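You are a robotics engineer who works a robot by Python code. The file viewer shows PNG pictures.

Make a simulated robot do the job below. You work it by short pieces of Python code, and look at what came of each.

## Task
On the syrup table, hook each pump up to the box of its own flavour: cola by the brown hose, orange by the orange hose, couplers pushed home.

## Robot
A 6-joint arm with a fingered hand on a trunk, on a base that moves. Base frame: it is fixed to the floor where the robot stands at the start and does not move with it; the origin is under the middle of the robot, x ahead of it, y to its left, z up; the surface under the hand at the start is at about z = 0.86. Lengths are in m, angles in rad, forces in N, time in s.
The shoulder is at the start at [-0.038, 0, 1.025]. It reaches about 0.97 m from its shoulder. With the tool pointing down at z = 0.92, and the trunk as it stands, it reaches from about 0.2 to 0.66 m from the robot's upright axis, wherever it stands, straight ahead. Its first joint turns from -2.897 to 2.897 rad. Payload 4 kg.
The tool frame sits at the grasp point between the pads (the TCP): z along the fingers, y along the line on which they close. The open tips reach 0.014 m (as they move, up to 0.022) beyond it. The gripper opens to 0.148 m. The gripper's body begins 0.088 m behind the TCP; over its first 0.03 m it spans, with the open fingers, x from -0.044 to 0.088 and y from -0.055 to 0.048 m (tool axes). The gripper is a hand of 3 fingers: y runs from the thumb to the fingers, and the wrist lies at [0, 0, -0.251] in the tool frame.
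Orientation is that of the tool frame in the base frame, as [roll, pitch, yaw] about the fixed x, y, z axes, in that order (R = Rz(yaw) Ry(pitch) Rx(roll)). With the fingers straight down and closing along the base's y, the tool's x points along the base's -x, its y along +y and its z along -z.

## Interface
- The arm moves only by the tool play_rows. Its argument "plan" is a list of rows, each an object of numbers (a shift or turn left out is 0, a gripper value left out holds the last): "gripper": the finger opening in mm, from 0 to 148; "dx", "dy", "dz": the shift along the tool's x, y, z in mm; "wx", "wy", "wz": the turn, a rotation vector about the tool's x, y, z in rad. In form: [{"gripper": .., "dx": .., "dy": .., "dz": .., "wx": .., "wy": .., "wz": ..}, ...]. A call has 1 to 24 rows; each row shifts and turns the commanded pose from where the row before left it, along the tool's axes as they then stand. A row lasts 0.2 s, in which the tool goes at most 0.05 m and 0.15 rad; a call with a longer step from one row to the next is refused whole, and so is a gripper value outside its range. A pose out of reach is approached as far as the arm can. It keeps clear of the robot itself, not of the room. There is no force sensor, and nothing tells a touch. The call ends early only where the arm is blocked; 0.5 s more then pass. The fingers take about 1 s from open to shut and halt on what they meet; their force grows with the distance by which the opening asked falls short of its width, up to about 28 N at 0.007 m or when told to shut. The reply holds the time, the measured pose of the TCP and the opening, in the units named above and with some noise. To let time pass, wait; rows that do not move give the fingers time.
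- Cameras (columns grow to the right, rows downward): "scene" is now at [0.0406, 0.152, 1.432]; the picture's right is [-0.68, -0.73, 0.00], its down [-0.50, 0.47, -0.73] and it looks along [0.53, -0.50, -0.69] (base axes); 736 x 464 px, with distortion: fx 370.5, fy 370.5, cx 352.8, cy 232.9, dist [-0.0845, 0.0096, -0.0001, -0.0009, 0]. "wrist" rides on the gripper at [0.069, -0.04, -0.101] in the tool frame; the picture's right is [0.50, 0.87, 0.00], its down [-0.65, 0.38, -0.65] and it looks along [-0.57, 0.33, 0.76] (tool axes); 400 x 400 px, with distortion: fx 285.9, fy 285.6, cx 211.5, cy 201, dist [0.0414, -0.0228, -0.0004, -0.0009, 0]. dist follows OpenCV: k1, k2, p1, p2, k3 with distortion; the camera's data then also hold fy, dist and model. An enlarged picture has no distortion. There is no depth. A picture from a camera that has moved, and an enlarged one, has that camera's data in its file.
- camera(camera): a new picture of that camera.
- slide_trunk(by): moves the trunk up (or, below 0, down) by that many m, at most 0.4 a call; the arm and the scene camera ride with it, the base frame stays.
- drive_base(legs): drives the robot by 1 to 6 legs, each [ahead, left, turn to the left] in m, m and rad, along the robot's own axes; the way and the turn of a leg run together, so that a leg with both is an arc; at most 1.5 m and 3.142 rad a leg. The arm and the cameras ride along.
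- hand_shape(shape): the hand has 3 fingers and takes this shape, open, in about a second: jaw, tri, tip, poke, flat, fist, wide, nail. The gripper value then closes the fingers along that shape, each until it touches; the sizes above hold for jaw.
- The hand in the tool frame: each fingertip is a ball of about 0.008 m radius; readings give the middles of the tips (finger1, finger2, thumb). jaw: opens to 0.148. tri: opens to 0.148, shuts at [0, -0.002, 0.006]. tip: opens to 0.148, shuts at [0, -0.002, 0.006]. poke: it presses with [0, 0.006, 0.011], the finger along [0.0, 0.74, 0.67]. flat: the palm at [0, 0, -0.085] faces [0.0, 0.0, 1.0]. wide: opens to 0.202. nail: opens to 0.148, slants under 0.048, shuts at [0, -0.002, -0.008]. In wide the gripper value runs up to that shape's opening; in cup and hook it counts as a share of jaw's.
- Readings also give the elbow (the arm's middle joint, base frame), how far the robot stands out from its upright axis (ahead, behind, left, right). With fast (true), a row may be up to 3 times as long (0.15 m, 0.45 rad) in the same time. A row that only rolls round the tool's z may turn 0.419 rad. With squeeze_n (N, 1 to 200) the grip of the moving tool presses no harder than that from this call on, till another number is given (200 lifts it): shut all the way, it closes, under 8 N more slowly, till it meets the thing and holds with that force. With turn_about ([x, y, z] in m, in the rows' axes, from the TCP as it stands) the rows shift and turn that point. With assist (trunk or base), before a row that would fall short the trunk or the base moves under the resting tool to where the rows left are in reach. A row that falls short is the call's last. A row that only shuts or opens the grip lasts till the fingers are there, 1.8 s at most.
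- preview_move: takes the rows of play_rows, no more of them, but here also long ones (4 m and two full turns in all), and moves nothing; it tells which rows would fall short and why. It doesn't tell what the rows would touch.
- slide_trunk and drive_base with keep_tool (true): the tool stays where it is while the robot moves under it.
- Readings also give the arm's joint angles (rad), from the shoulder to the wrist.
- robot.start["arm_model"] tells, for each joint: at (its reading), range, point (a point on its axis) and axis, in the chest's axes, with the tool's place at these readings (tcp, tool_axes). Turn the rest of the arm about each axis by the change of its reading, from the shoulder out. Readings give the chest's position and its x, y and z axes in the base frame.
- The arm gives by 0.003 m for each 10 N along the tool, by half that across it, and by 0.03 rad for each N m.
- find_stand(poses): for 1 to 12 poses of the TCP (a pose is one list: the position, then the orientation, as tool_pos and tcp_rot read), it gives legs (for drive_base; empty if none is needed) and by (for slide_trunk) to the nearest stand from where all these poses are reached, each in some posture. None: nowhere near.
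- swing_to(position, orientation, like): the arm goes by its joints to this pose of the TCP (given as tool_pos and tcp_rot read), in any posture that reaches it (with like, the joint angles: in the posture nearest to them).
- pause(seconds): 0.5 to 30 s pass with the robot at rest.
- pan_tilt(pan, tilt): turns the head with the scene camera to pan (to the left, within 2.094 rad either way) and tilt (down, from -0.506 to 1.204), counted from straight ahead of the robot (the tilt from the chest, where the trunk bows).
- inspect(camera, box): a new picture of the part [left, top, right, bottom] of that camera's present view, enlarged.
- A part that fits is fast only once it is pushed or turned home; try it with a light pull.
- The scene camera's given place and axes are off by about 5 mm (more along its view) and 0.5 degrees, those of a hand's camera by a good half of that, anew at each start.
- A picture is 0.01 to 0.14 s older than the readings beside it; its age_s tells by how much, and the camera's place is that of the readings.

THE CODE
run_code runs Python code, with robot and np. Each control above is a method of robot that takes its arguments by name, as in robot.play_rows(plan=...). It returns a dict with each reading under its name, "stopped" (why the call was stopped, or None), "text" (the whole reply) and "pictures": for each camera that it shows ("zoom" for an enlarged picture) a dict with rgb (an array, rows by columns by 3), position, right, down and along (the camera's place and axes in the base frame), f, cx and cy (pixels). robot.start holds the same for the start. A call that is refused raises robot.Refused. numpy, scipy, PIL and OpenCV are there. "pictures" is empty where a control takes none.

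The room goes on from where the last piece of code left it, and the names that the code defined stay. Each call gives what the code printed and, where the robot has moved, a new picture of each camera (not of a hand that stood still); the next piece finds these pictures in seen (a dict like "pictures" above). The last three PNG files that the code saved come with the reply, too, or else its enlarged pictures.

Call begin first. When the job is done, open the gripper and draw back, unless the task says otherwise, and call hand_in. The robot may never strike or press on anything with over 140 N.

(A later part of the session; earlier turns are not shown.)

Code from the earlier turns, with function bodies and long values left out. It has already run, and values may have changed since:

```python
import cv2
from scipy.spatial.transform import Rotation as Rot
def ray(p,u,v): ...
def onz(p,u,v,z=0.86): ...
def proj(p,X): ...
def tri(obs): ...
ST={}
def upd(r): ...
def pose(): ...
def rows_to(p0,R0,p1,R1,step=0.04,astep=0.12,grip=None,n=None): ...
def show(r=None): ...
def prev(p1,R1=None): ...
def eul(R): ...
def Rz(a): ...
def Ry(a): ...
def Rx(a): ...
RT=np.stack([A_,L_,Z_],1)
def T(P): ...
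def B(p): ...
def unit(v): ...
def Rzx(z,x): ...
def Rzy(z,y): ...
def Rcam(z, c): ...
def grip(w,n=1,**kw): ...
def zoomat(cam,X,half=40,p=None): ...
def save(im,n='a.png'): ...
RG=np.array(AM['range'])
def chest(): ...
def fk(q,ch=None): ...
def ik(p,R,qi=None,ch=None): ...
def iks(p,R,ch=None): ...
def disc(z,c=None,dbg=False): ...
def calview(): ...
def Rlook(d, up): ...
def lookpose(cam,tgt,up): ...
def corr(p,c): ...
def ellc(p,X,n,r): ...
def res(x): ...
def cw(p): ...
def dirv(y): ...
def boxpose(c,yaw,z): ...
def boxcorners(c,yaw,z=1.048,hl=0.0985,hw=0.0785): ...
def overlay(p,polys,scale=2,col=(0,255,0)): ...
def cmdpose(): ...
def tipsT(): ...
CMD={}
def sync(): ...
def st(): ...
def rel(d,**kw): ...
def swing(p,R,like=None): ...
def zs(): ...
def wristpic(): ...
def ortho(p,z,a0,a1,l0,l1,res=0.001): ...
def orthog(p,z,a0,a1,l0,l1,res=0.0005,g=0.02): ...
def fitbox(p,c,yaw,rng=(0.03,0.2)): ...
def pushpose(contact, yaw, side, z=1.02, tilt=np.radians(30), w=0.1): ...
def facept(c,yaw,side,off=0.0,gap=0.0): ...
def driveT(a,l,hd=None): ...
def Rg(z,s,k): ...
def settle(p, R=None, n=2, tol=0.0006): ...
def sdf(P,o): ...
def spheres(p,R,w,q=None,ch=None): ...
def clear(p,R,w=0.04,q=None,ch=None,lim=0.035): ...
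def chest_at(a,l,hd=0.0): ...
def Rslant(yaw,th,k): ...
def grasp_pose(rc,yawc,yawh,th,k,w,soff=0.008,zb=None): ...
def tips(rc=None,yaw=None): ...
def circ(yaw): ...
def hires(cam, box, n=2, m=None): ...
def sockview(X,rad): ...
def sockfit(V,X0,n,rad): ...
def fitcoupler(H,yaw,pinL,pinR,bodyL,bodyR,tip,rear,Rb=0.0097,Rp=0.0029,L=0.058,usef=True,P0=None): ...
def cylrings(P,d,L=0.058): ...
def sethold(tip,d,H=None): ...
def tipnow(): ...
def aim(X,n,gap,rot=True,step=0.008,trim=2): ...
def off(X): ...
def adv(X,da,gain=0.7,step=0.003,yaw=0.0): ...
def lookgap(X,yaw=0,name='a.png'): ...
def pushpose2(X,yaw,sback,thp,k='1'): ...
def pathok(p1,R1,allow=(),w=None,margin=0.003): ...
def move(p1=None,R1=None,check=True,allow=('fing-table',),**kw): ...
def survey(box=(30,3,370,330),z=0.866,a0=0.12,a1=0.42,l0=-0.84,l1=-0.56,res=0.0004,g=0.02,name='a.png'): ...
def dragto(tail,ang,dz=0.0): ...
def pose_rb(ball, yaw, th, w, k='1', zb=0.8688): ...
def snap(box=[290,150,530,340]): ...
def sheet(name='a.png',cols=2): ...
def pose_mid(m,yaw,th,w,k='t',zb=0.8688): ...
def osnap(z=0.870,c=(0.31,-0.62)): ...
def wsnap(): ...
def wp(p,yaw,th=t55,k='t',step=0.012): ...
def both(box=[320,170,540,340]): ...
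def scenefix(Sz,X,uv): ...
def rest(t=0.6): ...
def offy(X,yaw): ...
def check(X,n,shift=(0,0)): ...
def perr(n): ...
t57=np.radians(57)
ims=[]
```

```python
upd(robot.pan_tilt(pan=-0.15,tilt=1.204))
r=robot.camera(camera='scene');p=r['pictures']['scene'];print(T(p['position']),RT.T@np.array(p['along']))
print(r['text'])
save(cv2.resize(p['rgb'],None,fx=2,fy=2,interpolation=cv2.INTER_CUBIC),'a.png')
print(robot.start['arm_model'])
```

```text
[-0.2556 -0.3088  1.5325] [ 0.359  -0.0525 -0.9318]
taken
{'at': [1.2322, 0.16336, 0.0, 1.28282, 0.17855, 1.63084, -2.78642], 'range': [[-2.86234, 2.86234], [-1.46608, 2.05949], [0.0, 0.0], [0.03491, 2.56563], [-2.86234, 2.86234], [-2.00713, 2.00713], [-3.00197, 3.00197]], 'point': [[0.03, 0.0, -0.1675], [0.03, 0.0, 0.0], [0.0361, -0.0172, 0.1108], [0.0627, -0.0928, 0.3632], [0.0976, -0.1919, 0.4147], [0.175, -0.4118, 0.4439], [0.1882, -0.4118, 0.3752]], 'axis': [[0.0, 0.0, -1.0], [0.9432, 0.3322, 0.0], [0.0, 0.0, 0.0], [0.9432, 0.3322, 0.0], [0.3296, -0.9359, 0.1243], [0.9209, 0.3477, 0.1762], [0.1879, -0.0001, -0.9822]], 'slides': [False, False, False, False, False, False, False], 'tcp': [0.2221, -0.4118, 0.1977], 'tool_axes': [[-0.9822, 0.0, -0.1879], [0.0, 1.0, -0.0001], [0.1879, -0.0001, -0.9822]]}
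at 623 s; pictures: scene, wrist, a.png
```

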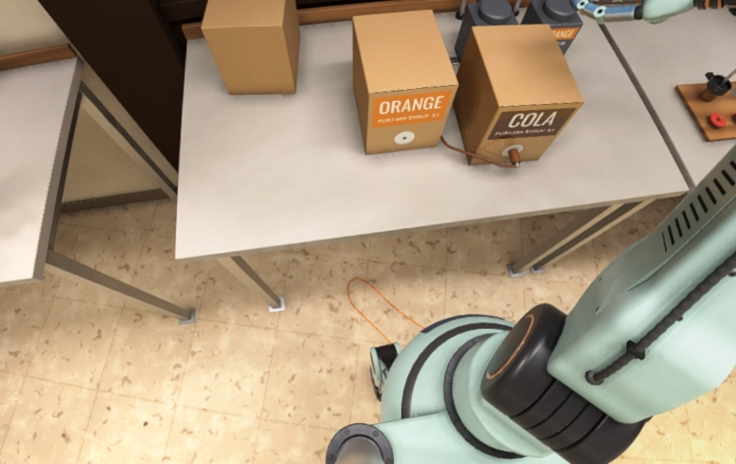

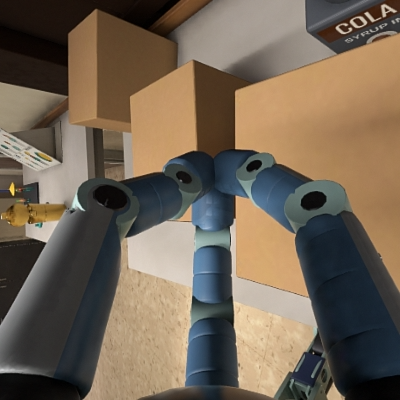

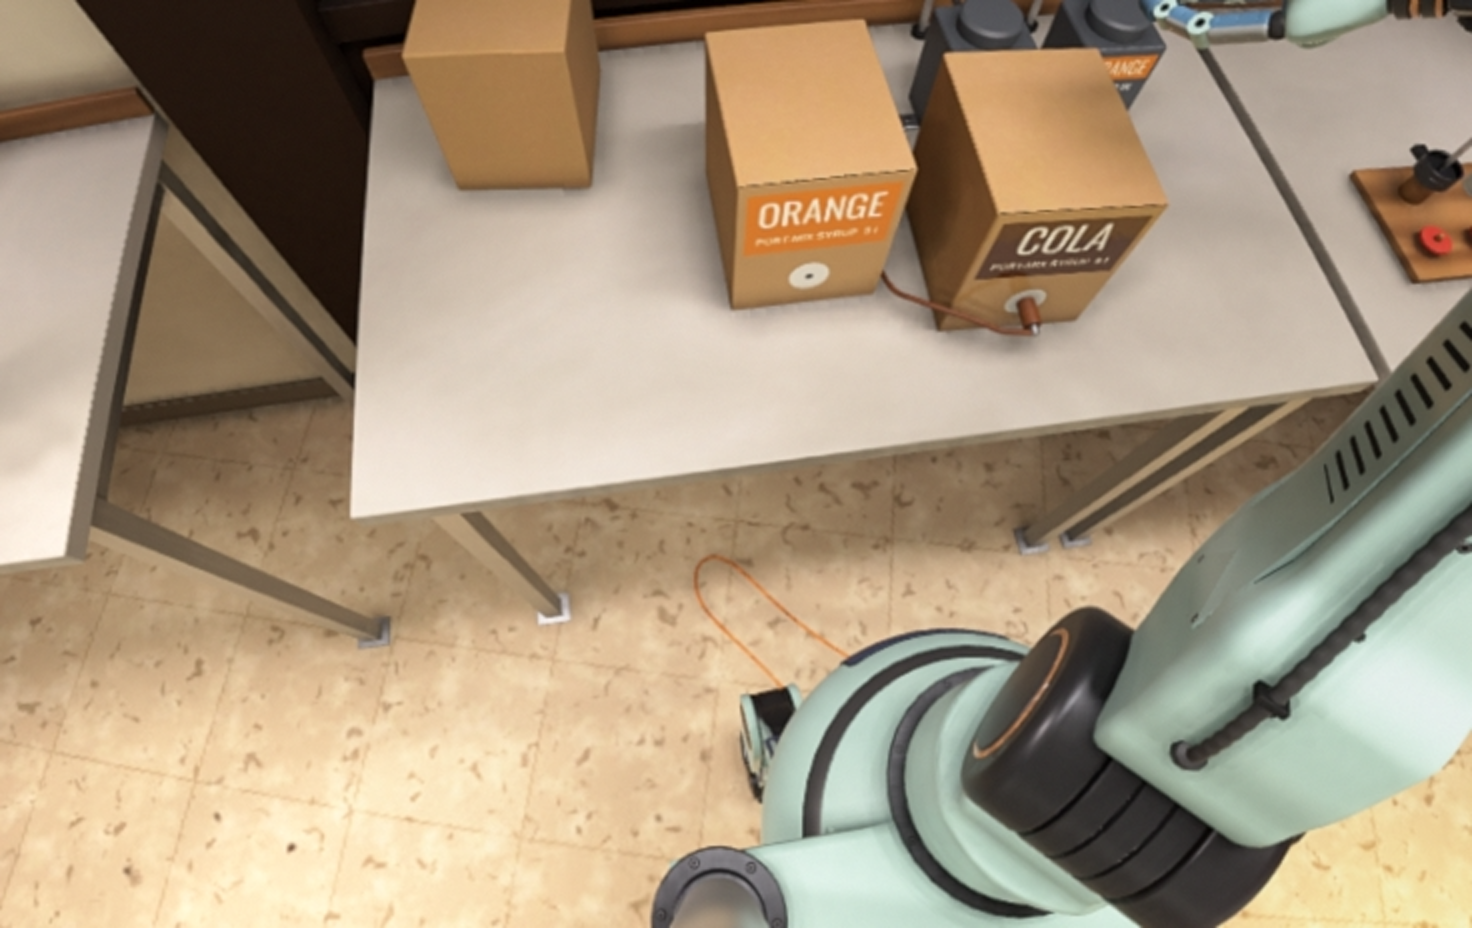

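```python
p=seen['scene']
for uv in [(358,278),(390,343),(425,328),(278,305),(516,272)]:
    print(uv,T(onz(p,*uv,0.0)))
print({k:v for k,v in ST.items() if k not in('pictures','text')})
for tgt in ([-0.1,-0.4,0.012],):
    print(robot.find_stand(poses=[[*map(float,B(tgt)),*eul(Rslant(0,0,'t'))]])['text'])
for up in ([1,0,0],[0,1,0],[0,-1,0],[-1,0,0],[1,1,0],[1,-1,0]):
    pp,RR=lookpose([0.0,-0.75,1.15],[-0.12,-0.55,0.0],up)
    qs=iks(pp,RR);print(up,np.round(T(pp),3),[(np.round(q,2).tolist(),clear(pp,RR,0.1,q)) for q in qs])
```

```text
(358, 278) [ 0.1284 -0.3873  0.    ]
(390, 343) [-0.1556 -0.4743  0.    ]
(425, 328) [-0.1187 -0.6259  0.    ]
(278, 305) [ 0.062  -0.0416  0.    ]
(516, 272) [ 0.052 -1.07  -0.   ]
{'stopped': None, 'time': 623.3, 'tool_pos': [0.3446, -0.6164, 1.19], 'tcp_rot': [-2.147, 0.001, -1.142], 'gripper_width': 0.0, 'shape': 'jaw', 'fingertips': [[0.0055, 0.0035, 0.0061], [-0.007, 0.0036, 0.0056], [-0.0003, -0.0059, 0.0061]], 'joint angles': [0.82, 0.36, 0.0, 1.726, 1.161, 1.257, 1.079], 'elbow': [0.0175, -0.426, 1.4829], 'trunk travel left (down, up)': [-0.304, 0.012], 'robot x, y, heading': [-0.0814, -0.2733, -0.267], 'stands out': [0.518, 0.26, 0.341, 0.412], 'chest position': [-0.119, -0.2634, 1.161], 'chest axes': [[0.9615, -0.2592, -0.0912], [0.2602, 0.9655, 0.0], [0.088, -0.0237, 0.9958]], 'head pan, tilt': [-0.15, 1.199], "joints allow a turn about the tool's z of": [1.92, -4.014], 'out of reach, approached as far as the arm can': 'row 16 (row 16: joint 5 at its end (1 is at the shoulder); short by 0.005 m and 0.122 rad)'}
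legs: None
by: None
[1, 0, 0] [-0.007 -0.728  1.023] [([1.08, 0.14, 0.0, 2.51, 1.27, 0.73, -0.03], [])]
[0, 1, 0] [-0.013 -0.722  1.025] [([0.95, 0.6, 0.0, 1.82, -2.68, -1.51, 2.5], []), ([0.95, 0.6, 0.0, 1.82, 0.47, 1.51, -0.64], [])]
[0, -1, 0] [-0.013 -0.734  1.023] [([0.31, 0.11, 0.0, 2.42, -0.93, 0.67, -2.16], []), ([0.31, 0.11, 0.0, 2.42, 2.21, -0.67, 0.98], [])]
[-1, 0, 0] [-0.019 -0.728  1.025] [([0.5, 0.59, 0.0, 1.75, -0.22, 1.52, -1.53], ['body-cola 29'])]
[1, 1, 0] [-0.009 -0.724  1.024] [([1.11, 0.4, 0.0, 2.16, -2.33, -1.17, 2.83], []), ([1.11, 0.4, 0.0, 2.16, 0.81, 1.17, -0.31], [])]
[1, -1, 0] [-0.009 -0.732  1.023] []
at 623 s; pictures: scene, wrist
```

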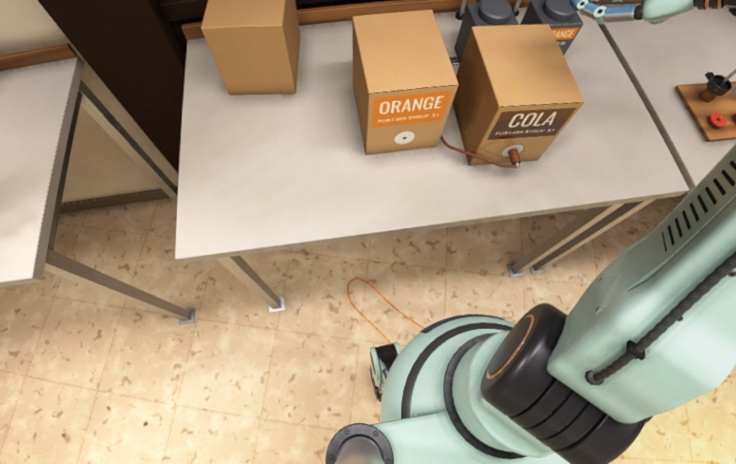

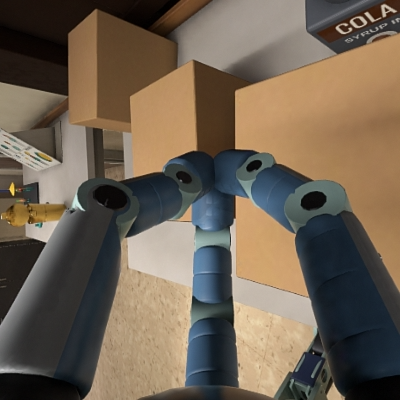

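```python
grip(140)
pp,RR=lookpose([-0.02,-0.80,1.2],[-0.12,-0.55,0.0],[1,1,0])
move(pp,RR,step=0.03,astep=0.1)
w=cw(hires('wrist',[3,3,397,397],2));save(w['rgb'],'a.png')
for z in (0.012,0.03,0.06,0.1,0.2,0.3):
    print(z,robot.find_stand(poses=[[*map(float,B([-0.3,-0.4,z])),*eul(Rslant(0,0,'t'))]])['text'].replace('\n',' '))
```

```text
t 627.4 T [-0.0253 -0.7707  1.0752] err mm [ 0.8 -0.8  0.2] rerr [-0.004 -0.005 -0.001] w 0.1397 q [ 1.21  0.39  0.    2.    0.74  1.36 -0.24]
0.012 legs: None by: None
0.03 legs: None by: None
0.06 legs: None by: None
0.1 legs: None by: None
0.2 legs: [[0.0, -0.15, 0.0]] by: -0.2
0.3 legs: [[0.0, -0.15, 0.0]] by: -0.1
at 627 s; pictures: scene, wrist, a.png
```

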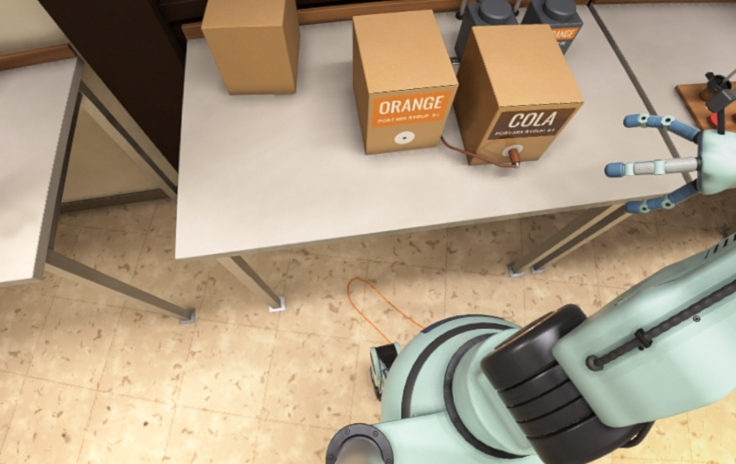

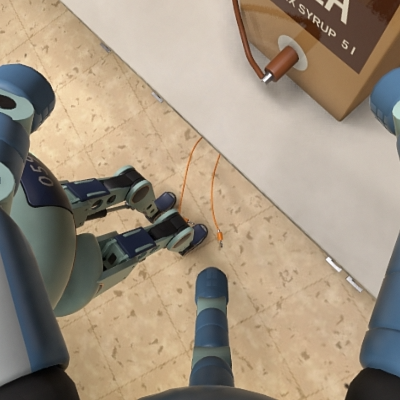

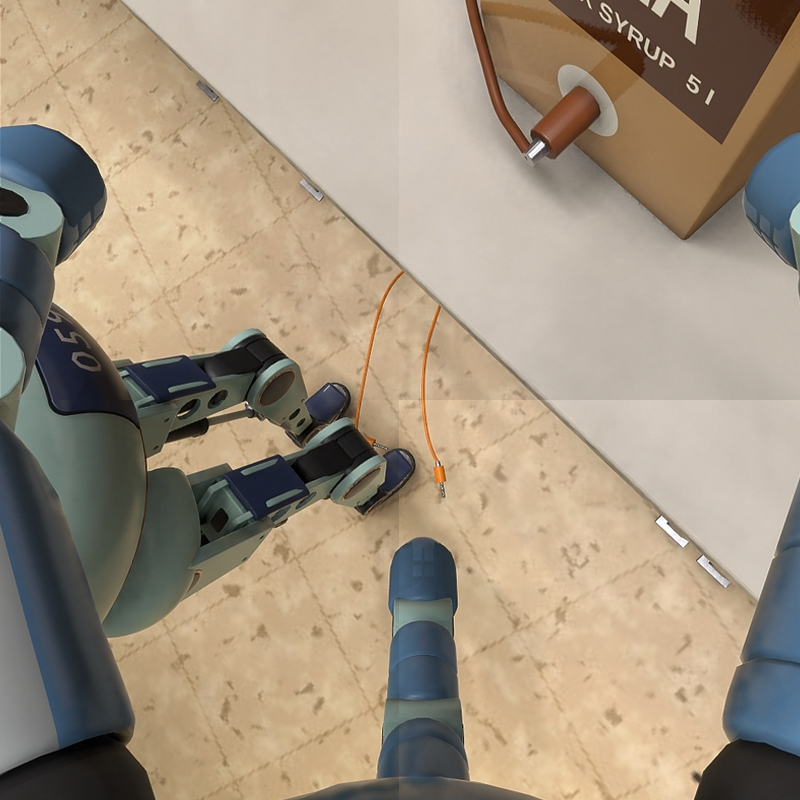

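```python
z=cw(robot.inspect(camera='wrist',box=[150,180,240,270])['pictures']['zoom']);save(cv2.resize(z['rgb'],None,fx=2,fy=2,interpolation=cv2.INTER_CUBIC),'a.png')
w=cw(hires('wrist',[130,120,260,280],2));save(orthog(w,0.005,-0.45,0.15,-0.9,-0.3,0.0008,0.05),'b.png')
s=hires('scene',[300,250,460,370],2);save(orthog(s,0.005,-0.45,0.15,-0.9,-0.3,0.0008,0.05),'c.png')
print(robot.start['text'][:3000])
```

```text
time: 0.0
tool_pos: [0.1876, -0.4112, 1.183]
tcp_rot: [3.141, 0.0, 3.141]
gripper_width: 0.1479
shape: jaw
fingertips: [[0.0711, 0.0419, 0.006], [-0.0711, 0.0409, 0.0062], [-0.0002, -0.0815, 0.0058]]
joint angles: [1.232, 0.164, 0.0, 1.283, 0.178, 1.63, -2.787]
elbow: [0.0623, -0.0931, 1.3742]
trunk travel left (down, up): [-0.175, 0.142]
robot x, y, heading: [-0.0027, -0.0016, -0.003]
stands out: [0.27, 0.313, 0.36, 0.503]
chest position: [-0.0681, 0.0003, 1.03]
chest axes: [[0.9823, 0.0, -0.1875], [0.0, 1.0, 0.0], [0.1875, 0.0, 0.9823]]
head pan, tilt: [-0.75, 0.757]
at 627 s; pictures: a.png, b.png, c.png
```

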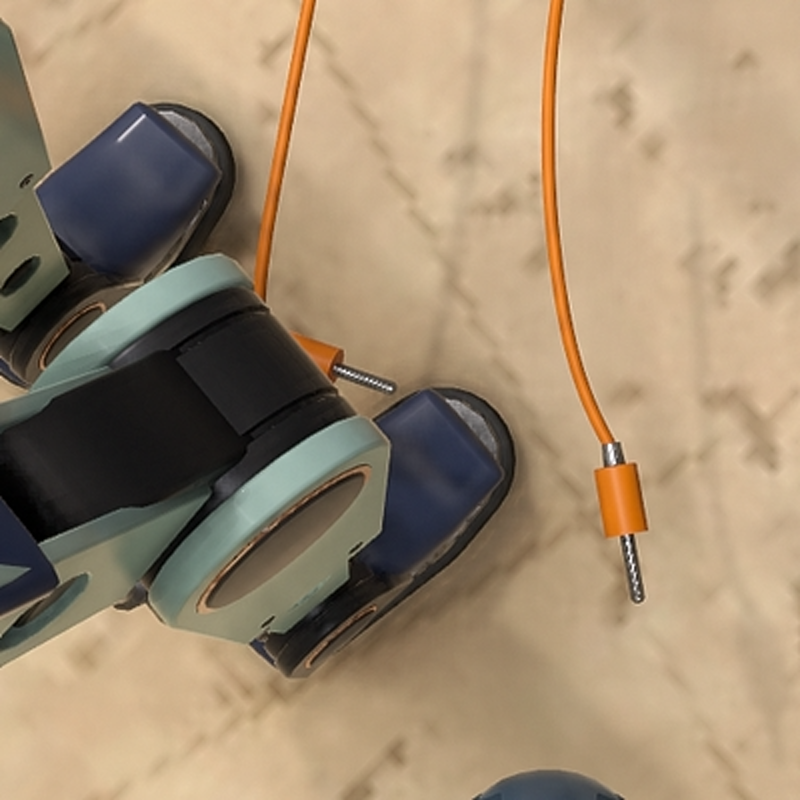

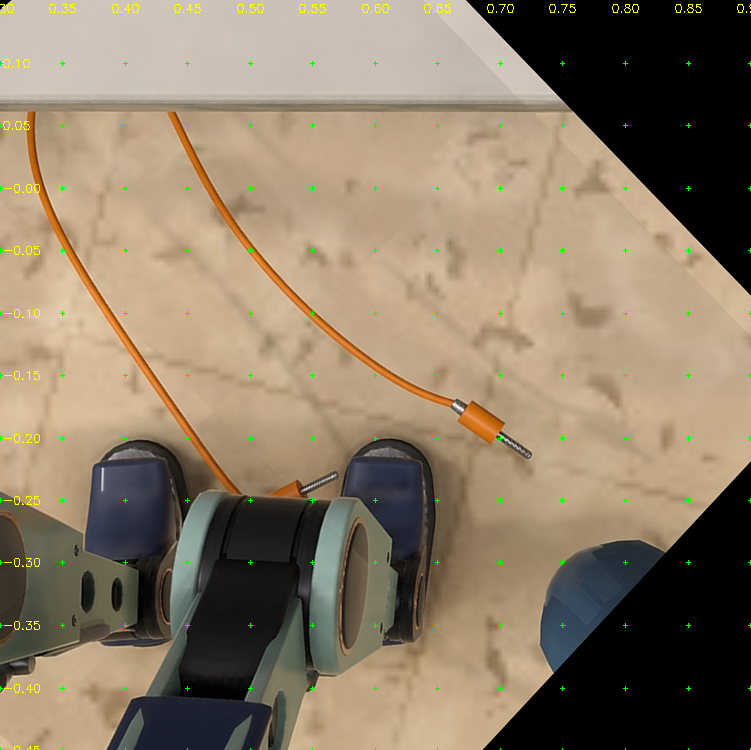

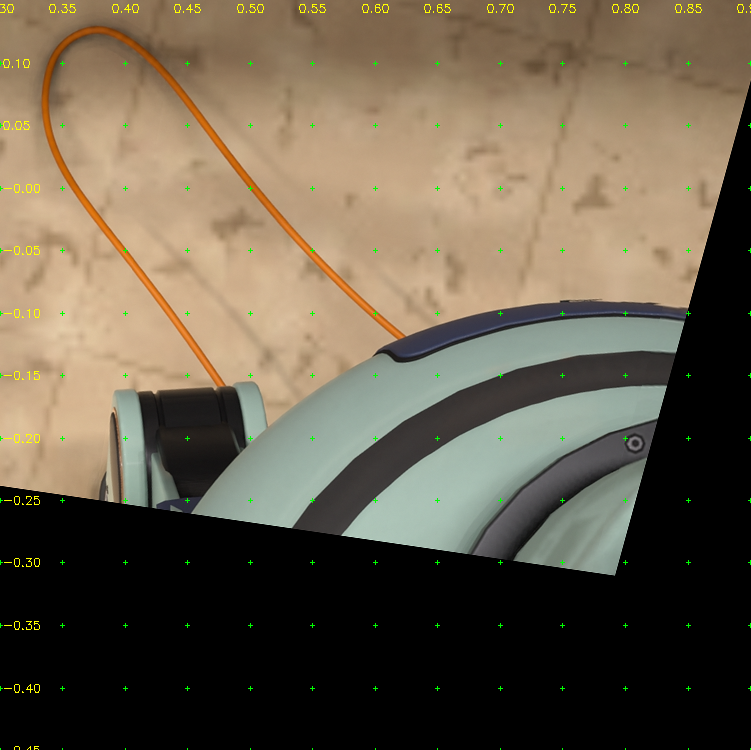

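```python
V1=cw(hires('wrist',[150,120,270,270],2))
pp,RR=lookpose([-0.06,-1.05,1.05],[-0.12,-0.55,0.0],[1,1,0])
move(pp,RR,step=0.03,astep=0.1)
V2=cw(hires('wrist',[130,90,290,270],2))
save(V1['rgb'],'a.png'); save(V2['rgb'],'b.png'); print(V1['rgb'].shape,V2['rgb'].shape)
```

```text
t 629.8 T [-0.0616 -0.9909  0.9344] err mm [ 0.5  0.5 -1.1] rerr [ 0.002 -0.002  0.003] w 0.1397 q [ 1.39  1.25  0.    0.91  0.7   1.82 -0.06]
(800, 800, 3) (800, 800, 3)
at 630 s; pictures: scene, wrist, a.png, b.png
```

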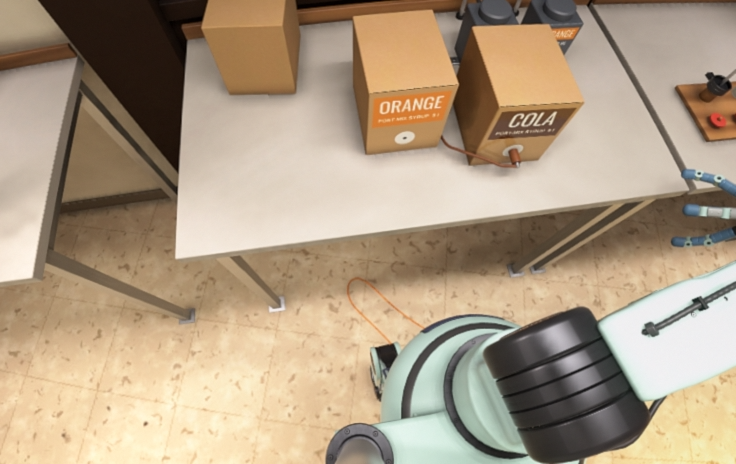

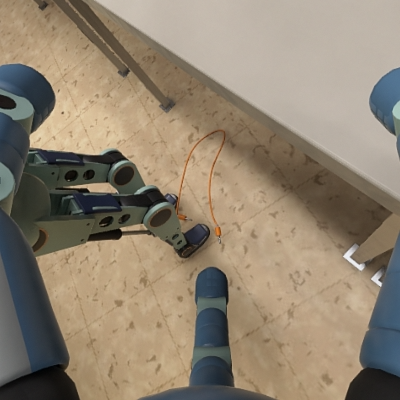

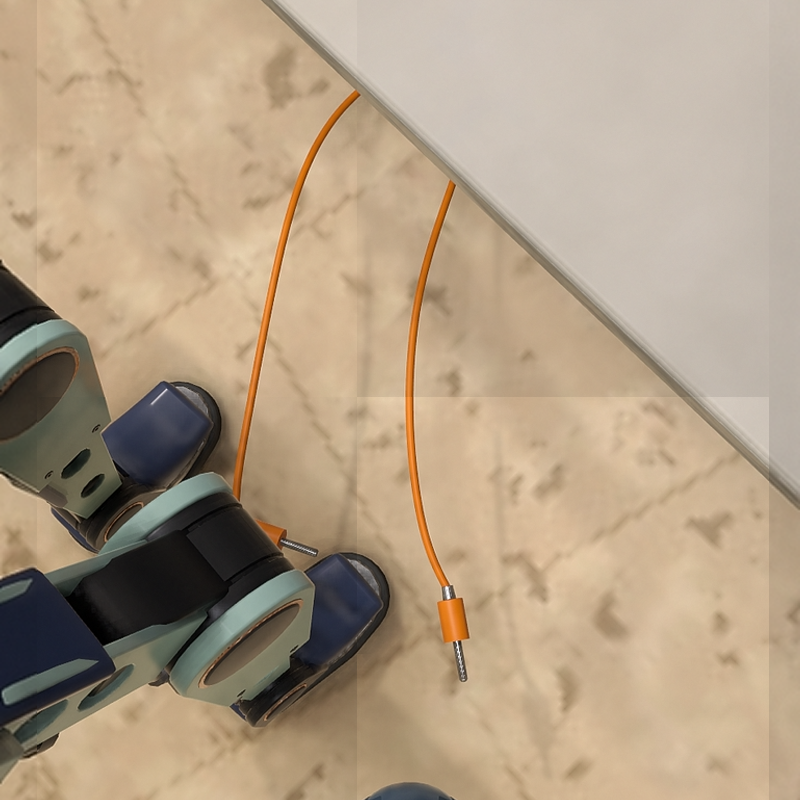

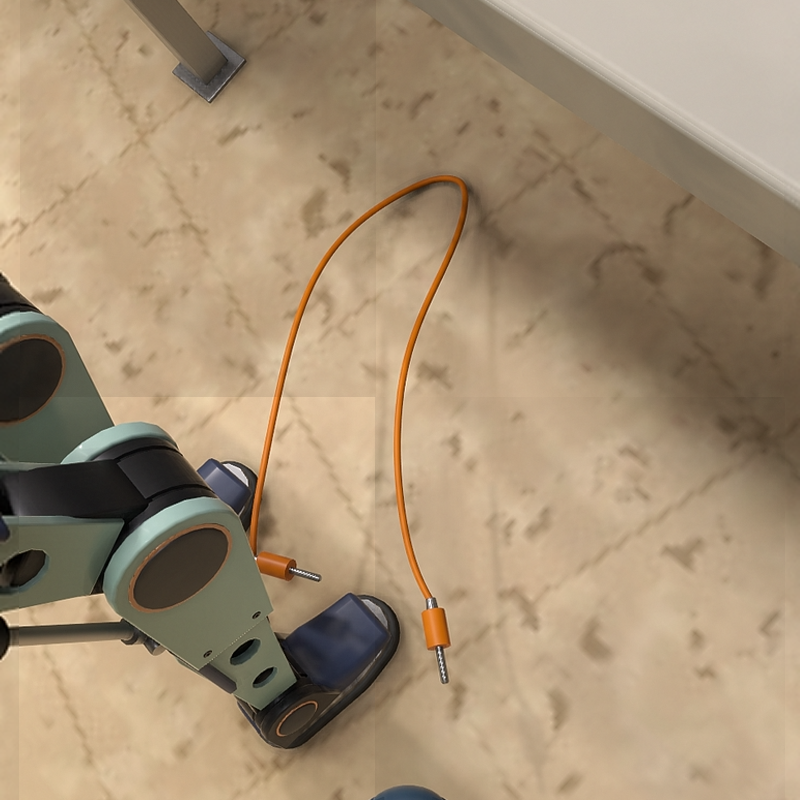

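```python
for nm,a,b in [('tip1',(463,681),(445,683)),('fer1',(448,587),(431,599)),('tip2',(318,553),(321,579)),('front2',(283,541),(292,570)),('toe',(347,553),(362,596))]:
    X,r=tri([(V1,*a),(V2,*b)]);print(nm,np.round(T(X),4),r)
cp,cR=chest();print(T(cp))
```

```text
tip1 [-0.2003 -0.7298  0.0981] [0.0002, 0.0002]
fer1 [-0.1602 -0.6746  0.0997] [0.0003, 0.0003]
tip2 [-0.2128 -0.5873  0.0948] [0.0005, 0.0005]
front2 [-0.2249 -0.5623  0.0968] [0.0003, 0.0003]
toe [-0.2107 -0.5879  0.0098] [0.0005, 0.0005]
[-0.3227 -0.5099  1.1597]
at 630 s; pictures: none, as the robot has not moved
```

```python
for k in 't12':
  for yw in (0,np.pi/2):
    RR=Rslant(yw,0,k);pp=B([-0.30,-1.0,0.80]);q,e=ik(pp,RR);print(k,yw,np.round(q,2),round(e,4))
```

```text
t 0 [1.57 0.92 0.   1.82 0.23 0.41 1.36] 0.0
t 1.5707963267948966 [ 1.57  0.92  0.    1.82  0.23  0.41 -0.21] 0.0
1 0 [ 1.57  0.92  0.    1.82  0.23  0.41 -0.73] 0.0
1 1.5707963267948966 [ 1.57  0.92  0.    1.82  0.23  0.41 -2.3 ] 0.0
2 0 [ 1.57  0.92  0.    1.82  0.23  0.41 -2.83] 0.0
2 1.5707963267948966 [1.57 0.92 0.   1.82 0.23 0.41 1.89] 0.0
at 630 s; pictures: none, as the robot has not moved
```

```python
grip(60)
move(B([-0.30,-1.0,0.90]),Rslant(np.pi/2,0,'t'),step=0.03,astep=0.1)
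for by in (-0.15,-0.154):
    r=upd(robot.slide_trunk(by=by));sync();print(r['text']);st()
cp,cR=chest();print(T(cp))
```

```text
t 634.5 T [-0.2998 -0.9996  0.8984] err mm [ 0.2  0.4 -1.6] rerr [ 0.004 -0.007  0.003] w 0.0595 q [ 1.59  0.7   0.    1.87  0.18  0.58 -0.16]
time: 636.9
tool_pos: [-0.225, -0.7409, 0.7505]
tcp_rot: [3.139, 0.006, -0.265]
gripper_width: 0.0595
shape: jaw
fingertips: [[0.0322, 0.0191, 0.006], [-0.0338, 0.0189, 0.0055], [0.0006, -0.0382, 0.0054]]
joint angles: [1.531, 0.686, 0.0, 1.871, 0.342, 0.6, -0.241]
elbow: [-0.1242, -0.5369, 1.2636]
trunk travel left (down, up): [-0.154, 0.162]
robot x, y, heading: [-0.0814, -0.2733, -0.267]
stands out: [0.26, 0.315, 0.341, 0.544]
chest position: [-0.1437, -0.2576, 1.0117]
chest axes: [[0.9472, -0.2553, -0.1941], [0.2602, 0.9655, 0.0001], [0.1874, -0.0506, 0.981]]
head pan, tilt: [-0.15, 1.199]
t 636.9 T [-0.2989 -0.9997  0.7505] err mm [0. 0. 0.] rerr [0. 0. 0.] w 0.0595 q [ 1.53  0.69  0.    1.87  0.34  0.6  -0.24]
time: 639.4
tool_pos: [-0.2256, -0.7419, 0.5959]
tcp_rot: [3.139, 0.004, -0.265]
gripper_width: 0.0595
shape: jaw
fingertips: [[0.0322, 0.0191, 0.006], [-0.0338, 0.0189, 0.0055], [0.0006, -0.0382, 0.0054]]
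joint angles: [1.583, 0.696, 0.0, 1.871, 0.426, 0.618, -0.365]
elbow: [-0.1033, -0.5489, 1.1073]
trunk travel left (down, up): [0.0, 0.316]
robot x, y, heading: [-0.0815, -0.2733, -0.267]
stands out: [0.26, 0.307, 0.341, 0.547]
chest position: [-0.1173, -0.2632, 0.8598]
chest axes: [[0.9367, -0.2525, -0.2424], [0.2602, 0.9655, 0.0], [0.2341, -0.063, 0.9702]]
head pan, tilt: [-0.15, 1.199]
t 639.4 T [-0.2992 -1.0009  0.5959] err mm [0. 0. 0.] rerr [0. 0. 0.] w 0.0595 q [ 1.58  0.7   0.    1.87  0.43  0.62 -0.36]
[-0.3216 -0.5106  0.8598]
at 639 s; pictures: scene, wrist
```

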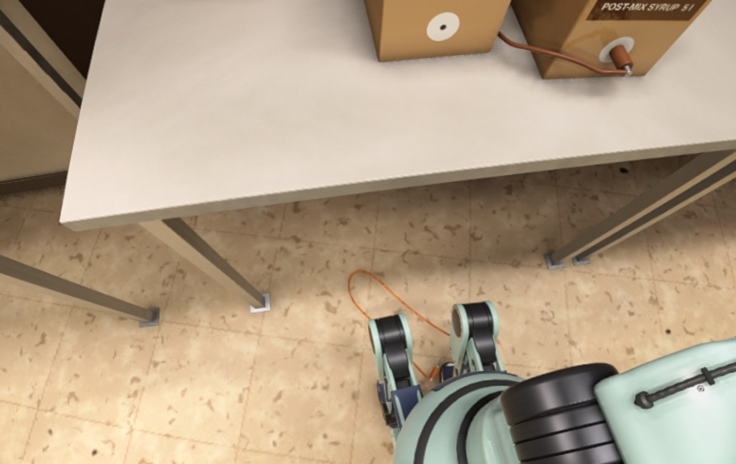

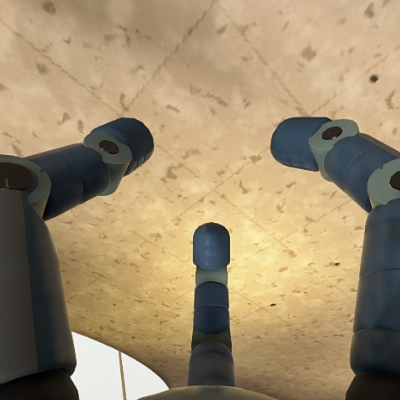

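```python
cp,cR=chest()
for q1 in (0,0.4,0.8,1.0,1.2,1.57):
    best=None
    for q4 in np.arange(0.1,2.5,0.02):
        p,R,pts=fk([q1,RG[1,1],0,q4,0,0,0])
        if best is None or p[2]<best[0][2]: best=(p,q4,pts)
    print(q1,'tcp',np.round(T(best[0]),3),'q4',round(best[1],2),'elbow',np.round(T(best[2][3]),3),'wrist',np.round(T(best[2][5]),3))
def rowsto(p1,R1,p0=None,R0=None,n=1):
    if p0 is None:p0,R0=CMD['p'],CMD['R']
    rows=[];rv=Rot.from_matrix(R0.T@R1).as_rotvec();pp,RRr=p0,R0
    for i in range(1,n+1):
        pn=p0+(p1-p0)*i/n;Rn=R0@Rot.from_rotvec(rv*i/n).as_matrix()
        d=RRr.T@(pn-pp)*1000;w=Rot.from_matrix(RRr.T@Rn).as_rotvec()
        rows.append(dict(dx=float(d[0]),dy=float(d[1]),dz=float(d[2]),wx=float(w[0]),wy=float(w[1]),wz=float(w[2])));pp,RRr=pn,Rn
    return rows
R0=CMD['R']
for tgt in ([-0.18,-0.70,0.115],[-0.18,-0.80,0.115],[-0.18,-0.75,0.2],[-0.10,-0.80,0.05]):
    mid=B([tgt[0]-0.02,-0.92,0.25])
    rows=rowsto(mid,R0,n=4)+rowsto(B([tgt[0],tgt[1],0.25]),R0,mid,R0,n=4)+rowsto(B(tgt),R0,B([tgt[0],tgt[1],0.25]),R0,n=8)
    print(tgt,robot.preview_move(plan=rows)['text'])
```

```text
0 tcp [-0.039 -0.509 -0.024] q4 0.9 elbow [-0.04  -0.509  0.574] wrist [-0.024 -0.509  0.226]
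0.4 tcp [-0.085 -0.683 -0.015] q4 0.92 elbow [-0.063 -0.631  0.58 ] wrist [-0.061 -0.668  0.234]
0.8 tcp [-0.207 -0.805  0.008] q4 0.98 elbow [-0.131 -0.734  0.597] wrist [-0.164 -0.787  0.255]
1.0 tcp [-0.282 -0.837  0.024] q4 1.02 elbow [-0.178 -0.773  0.608] wrist [-0.23  -0.823  0.268]
1.2 tcp [-0.358 -0.85   0.04 ] q4 1.06 elbow [-0.232 -0.802  0.622] wrist [-0.299 -0.845  0.284]
1.57 tcp [-0.486 -0.828  0.07 ] q4 1.14 elbow [-0.341 -0.823  0.649] wrist [-0.426 -0.842  0.313]
[-0.18, -0.7, 0.115] would fall short: row 8, 9, 10, 11, 12, 13, 14, 15, 16 (row 8: the arm would meet the robot's body; short by 0.029 m and 0.0 rad; no clear posture reaches the last pose from here; it does with the base 0.071 m ahead and 0.071 to the left; with assist the robot looks for a place from which the rows are in reach)
fingertips at the last pose, as now bent (base frame): [[0.001, -0.51, 0.11], [-0.063, -0.492, 0.11], [-0.016, -0.446, 0.11]]
[-0.18, -0.8, 0.115] every row is in reach
fingertips at the last pose, as now bent (base frame): [[-0.026, -0.606, 0.11], [-0.09, -0.588, 0.11], [-0.043, -0.542, 0.11]]
[-0.18, -0.75, 0.2] every row is in reach
fingertips at the last pose, as now bent (base frame): [[-0.014, -0.557, 0.195], [-0.077, -0.54, 0.195], [-0.03, -0.494, 0.195]]
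[-0.1, -0.8, 0.05] every row is in reach
fingertips at the last pose, as now bent (base frame): [[0.051, -0.627, 0.045], [-0.013, -0.609, 0.045], [0.034, -0.563, 0.045]]
at 639 s; pictures: scene, wrist
```

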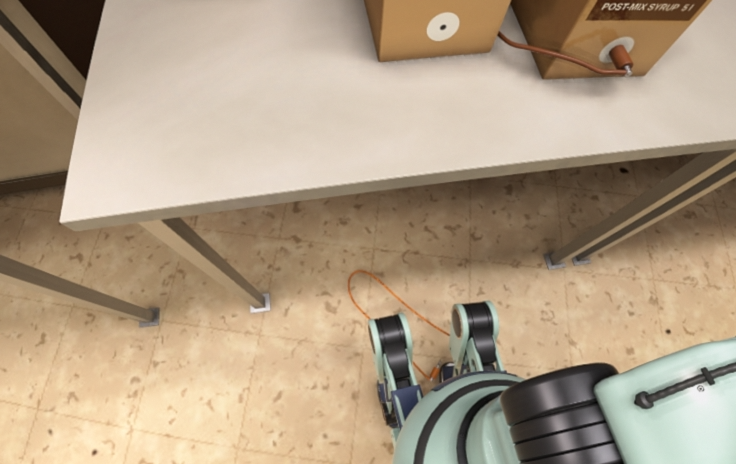

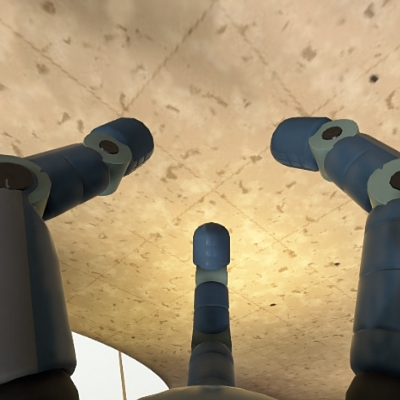

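```python
grip(26)
def prev(way):
    p0,R0=CMD['p'],CMD['R'];rows=[]
    for p1,R1,n in way:
        rows+=rowsto(p1,R1,p0,R0,n);p0,R0=p1,R1
    t=robot.preview_move(plan=rows)['text'].split('\n')[0];return t[:170]
y1=np.radians(54)  # heading from the coupler toward its hose
P1=np.array([-0.152,-0.662,0.098])
for yw in (54,75,90,110):
  for th in (10,20,30,40):
    R=Rslant(np.radians(yw),np.radians(th),'t')
    p=B(P1)
    out=prev([(B([-0.2,-0.92,0.3]),R,4),(p-R[:,2]*0.0+RT@np.array([-0.03,-0.08,0.06]),R,4),(p+[0,0,0.03],R,4),(p,R,4)])
    q,e=ik(p,R,[0.8,1.9,0,1.0,0,0.3,0])
    print(yw,th,np.round(q,2),round(e,3),out)
```

```text
54 10 [ 0.68  1.8   0.    1.62  2.49  0.56 -1.03] 0.0 would fall short: row 11, 12, 13, 14, 15, 16 (row 11: the arm would meet the robot's body; short by 0.013 m and 0.0 rad; no clear posture reaches the last pose from here;
54 20 [ 0.81  1.84  0.    1.54  2.1   0.62 -0.81] 0.0 would fall short: row 12, 13, 14, 15, 16 (row 12: the arm would meet the robot's body; short by 0.02 m and 0.0 rad; no clear posture reaches the last pose from here; it d
54 30 [ 0.92  1.9   0.    1.41  1.75  0.71 -0.58] 0.0 would fall short: row 12, 13, 14, 15, 16 (row 12: the arm would meet the robot's body; short by 0.004 m and 0.0 rad; no clear posture reaches the last pose from here; it 
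54 40 [ 1.    1.99  0.    1.24  1.46  0.85 -0.37] 0.0 would fall short: row 15, 16 (row 15: the arm would meet the robot's body; short by 0.008 m and 0.0 rad; no clear posture reaches the last pose from here; it does with th
75 10 [ 0.67  1.78  0.    1.59  2.4   0.47 -1.29] 0.0 would fall short: row 11, 12, 13, 14, 15, 16 (row 11: the arm would meet the robot's body; short by 0.013 m and 0.0 rad; no clear posture reaches the last pose from here;
75 20 [ 0.78  1.82  0.    1.49  1.87  0.5  -0.88] 0.0 would fall short: row 12, 13, 14, 15, 16 (row 12: the arm would meet the robot's body; short by 0.025 m and 0.0 rad; no clear posture reaches the last pose from here; it 
75 30 [ 0.86  1.87  0.    1.34  1.42  0.62 -0.53] 0.0 would fall short: row 12, 15, 16 (row 12: the arm would meet the robot's body; short by 0.013 m and 0.0 rad; no clear posture reaches the last pose from here; it does wit
75 40 [ 0.93  1.96  0.    1.13  1.12  0.81 -0.28] 0.0 would fall short: row 15, 16 (row 15: the arm would meet the robot's body; short by 0.008 m and 0.0 rad; no clear posture reaches the last pose from here; it does with th
90 10 [ 0.65  1.77  0.    1.58  2.36  0.41 -1.48] 0.0 would fall short: row 10, 11, 12, 13, 14, 15, 16 (row 10: the arm would meet the robot's body; short by 0.006 m and 0.0 rad; no clear posture reaches the last pose from h
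90 20 [ 0.74  1.8   0.    1.46  1.68  0.42 -0.92] 0.0 would fall short: row 11, 12, 13, 14, 15, 16 (row 11: the arm would meet the robot's body; short by 0.015 m and 0.0 rad; no clear posture reaches the last pose from here;
90 30 [ 0.81  1.86  0.    1.29  1.18  0.57 -0.48] 0.0 would fall short: row 12, 13, 14, 15, 16 (row 12: the arm would meet the robot's body; short by 0.025 m and 0.0 rad; no clear posture reaches the last pose from here; it 
90 40 [ 0.86  1.95  0.    1.07  0.89  0.81 -0.23] 0.0 would fall short: row 12, 15, 16 (row 12: the arm would meet the robot's body; short by 0.006 m and 0.0 rad; no clear posture reaches the last pose from here; it does wit
110 10 [ 0.62  1.76  0.    1.56  2.34  0.34 -1.77] 0.0 would fall short: row 10, 11, 12, 13, 14, 15, 16 (row 10: the arm would meet the robot's body; short by 0.01 m and 0.0 rad; no clear posture reaches the last pose from he
110 20 [ 0.68  1.78  0.    1.43  1.44  0.33 -0.94] 0.0 would fall short: row 11, 12, 13, 14, 15, 16 (row 11: the arm would meet the robot's body; short by 0.021 m and 0.0 rad; no clear posture reaches the last pose from here;
110 30 [ 0.72  1.83  0.    1.25  0.87  0.53 -0.41] 0.0 would fall short: row 11, 12, 13, 14, 15, 16 (row 11: the arm would meet the robot's body; short by 0.006 m and 0.0 rad; no clear posture reaches the last pose from here;
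110 40 [ 0.75  1.93  0.    1.    0.63  0.81 -0.19] 0.0 would fall short: row 12, 13, 15, 16 (row 12: the arm would meet the robot's body; short by 0.01 m and 0.0 rad; no clear posture reaches the last pose from here; it does
at 641 s; pictures: scene, wrist
```

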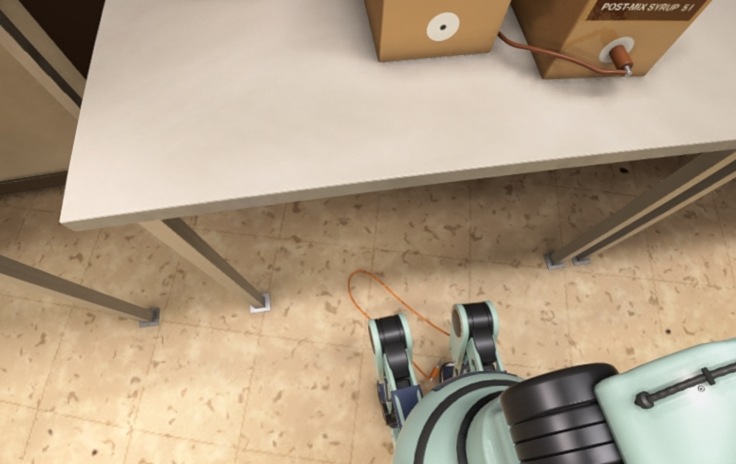

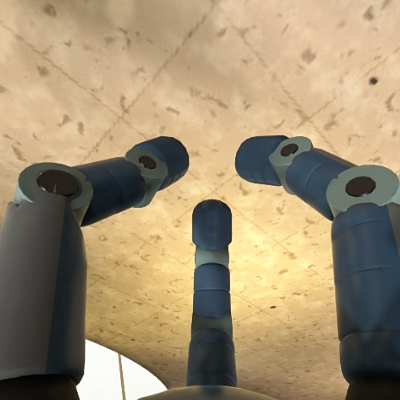

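```python
BC=T([*ST['robot x, y, heading'][:2],0])[:2];print(BC)
Rv=Rslant(np.pi/2,0,'t')
for z in (0.085,0.05,0.014):
  print('z',z)
  for ang in (0,-15,-30,-45,-60,-75):
    row=[]
    for r in (0.26,0.28,0.30,0.33,0.36,0.40):
        P=np.r_[BC+r*dirv(np.radians(ang))[:2],z]
        out=prev([(B([-0.2,-0.95,0.45]),Rv,2),(B(np.r_[BC+0.45*dirv(np.radians(ang))[:2],0.3]),Rv,4),(B(np.r_[BC+max(r,0.36)*dirv(np.radians(ang))[:2],0.13]),Rv,3),(B(P),Rv,3)])
        row.append('ok  ' if 'every' in out else ('body' if 'body' in out else 'far ')) 
        if 'every' not in out and '12' not in out.split('(')[0]: row[-1]='way '
    print('  ',ang,row)
```

```text
[-0.2843 -0.5108]
z 0.085
   0 ['body', 'body', 'ok  ', 'ok  ', 'ok  ', 'ok  ']
   -15 ['body', 'body', 'ok  ', 'ok  ', 'ok  ', 'ok  ']
   -30 ['body', 'body', 'ok  ', 'ok  ', 'ok  ', 'ok  ']
   -45 ['body', 'body', 'ok  ', 'ok  ', 'ok  ', 'ok  ']
   -60 ['body', 'body', 'ok  ', 'ok  ', 'ok  ', 'ok  ']
   -75 ['body', 'body', 'ok  ', 'ok  ', 'ok  ', 'ok  ']
z 0.05
   0 ['body', 'body', 'body', 'ok  ', 'ok  ', 'ok  ']
   -15 ['body', 'body', 'body', 'ok  ', 'ok  ', 'ok  ']
   -30 ['body', 'body', 'ok  ', 'ok  ', 'ok  ', 'ok  ']
   -45 ['body', 'body', 'body', 'ok  ', 'ok  ', 'ok  ']
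   -60 ['body', 'body', 'body', 'ok  ', 'ok  ', 'ok  ']
   -75 ['body', 'body', 'body', 'ok  ', 'ok  ', 'ok  ']
z 0.014
   0 ['body', 'body', 'body', 'ok  ', 'ok  ', 'ok  ']
   -15 ['body', 'body', 'body', 'ok  ', 'ok  ', 'ok  ']
   -30 ['body', 'body', 'ok  ', 'ok  ', 'ok  ', 'ok  ']
   -45 ['body', 'body', 'body', 'ok  ', 'ok  ', 'ok  ']
   -60 ['body', 'body', 'body', 'ok  ', 'ok  ', 'far ']
   -75 ['body', 'body', 'body', 'ok  ', 'ok  ', 'far ']
at 641 s; pictures: scene, wrist
```

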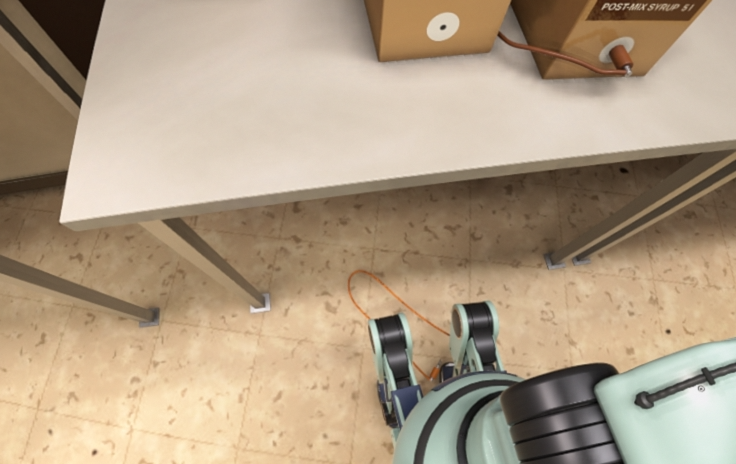

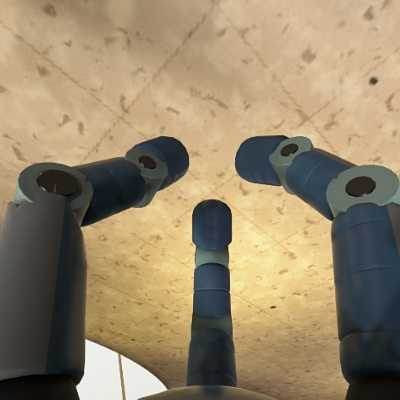

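```python
r=upd(robot.slide_trunk(by=0.15));sync()
ims=[]
for pan in (2.09,-2.09):
    upd(robot.pan_tilt(pan=pan,tilt=0.7));p=robot.camera(camera='scene')['pictures']['scene'];ims.append(p)
save(np.vstack([p['rgb'] for p in ims]),'a.png')
save(np.hstack([orthog(p,0.0,-2.2,0.2,-1.8,0.8,0.004,0.2) for p in ims]),'b.png')
upd(robot.pan_tilt(pan=0,tilt=1.2))
```

```text
at 652 s; pictures: scene, wrist, a.png, b.png
```

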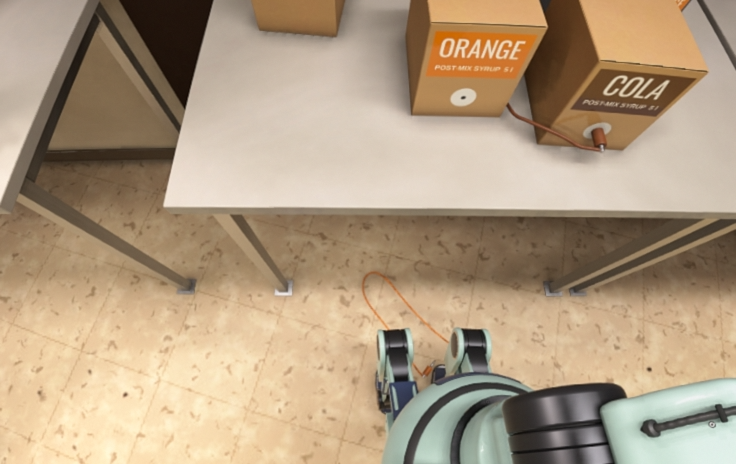

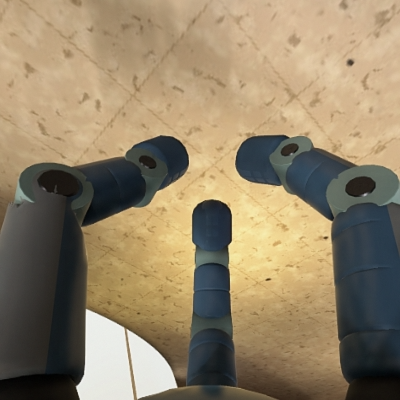

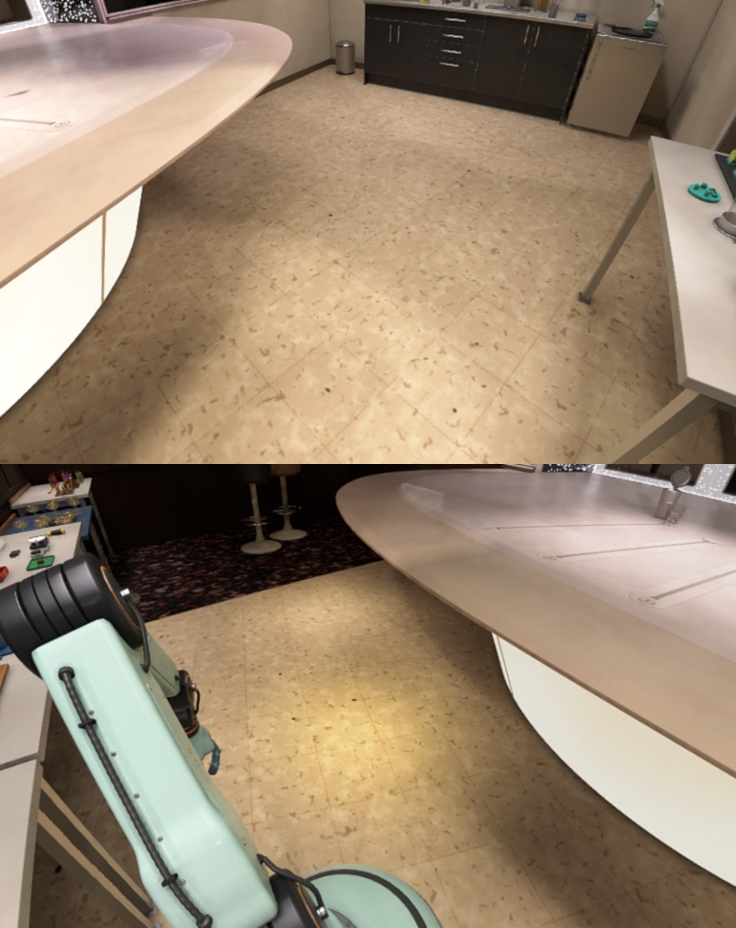

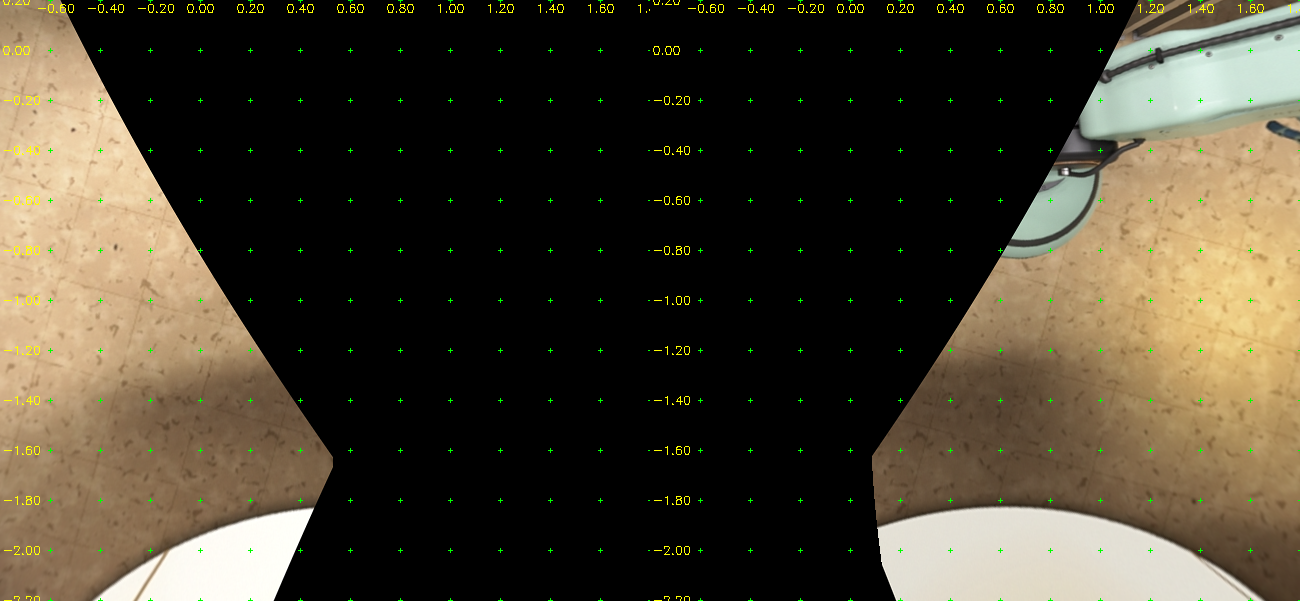

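```python
for zz in (0.9,1.05,1.15):
    print(zz,[np.round(T(onz(ims[1],u,v,zz)),2).tolist() for u,v in [(730,310),(600,240),(490,172)]],[np.round(T(onz(ims[0],u,v,zz)),2).tolist() for u,v in [(3,287),(140,185)]])
driveT(-0.48,-0.51)
s=hires('scene',[300,220,500,400],2);save(s['rgb'],'a.png')
```

```text
0.9 [[-1.15, -0.37, 0.9], [-1.1, -0.62, 0.9], [-1.09, -0.95, 0.9]] [[-1.16, -0.18, 0.9], [-1.23, 0.19, 0.9]]
1.05 [[-0.91, -0.37, 1.05], [-0.88, -0.55, 1.05], [-0.87, -0.78, 1.05]] [[-0.92, -0.2, 1.05], [-0.97, 0.07, 1.05]]
1.15 [[-0.76, -0.37, 1.15], [-0.73, -0.5, 1.15], [-0.73, -0.67, 1.15]] [[-0.76, -0.2, 1.15], [-0.8, -0.01, 1.15]]
None [-0.4722 -0.5091  0.    ] 0.0020000000000000018
at 654 s; pictures: scene, wrist, a.png
```

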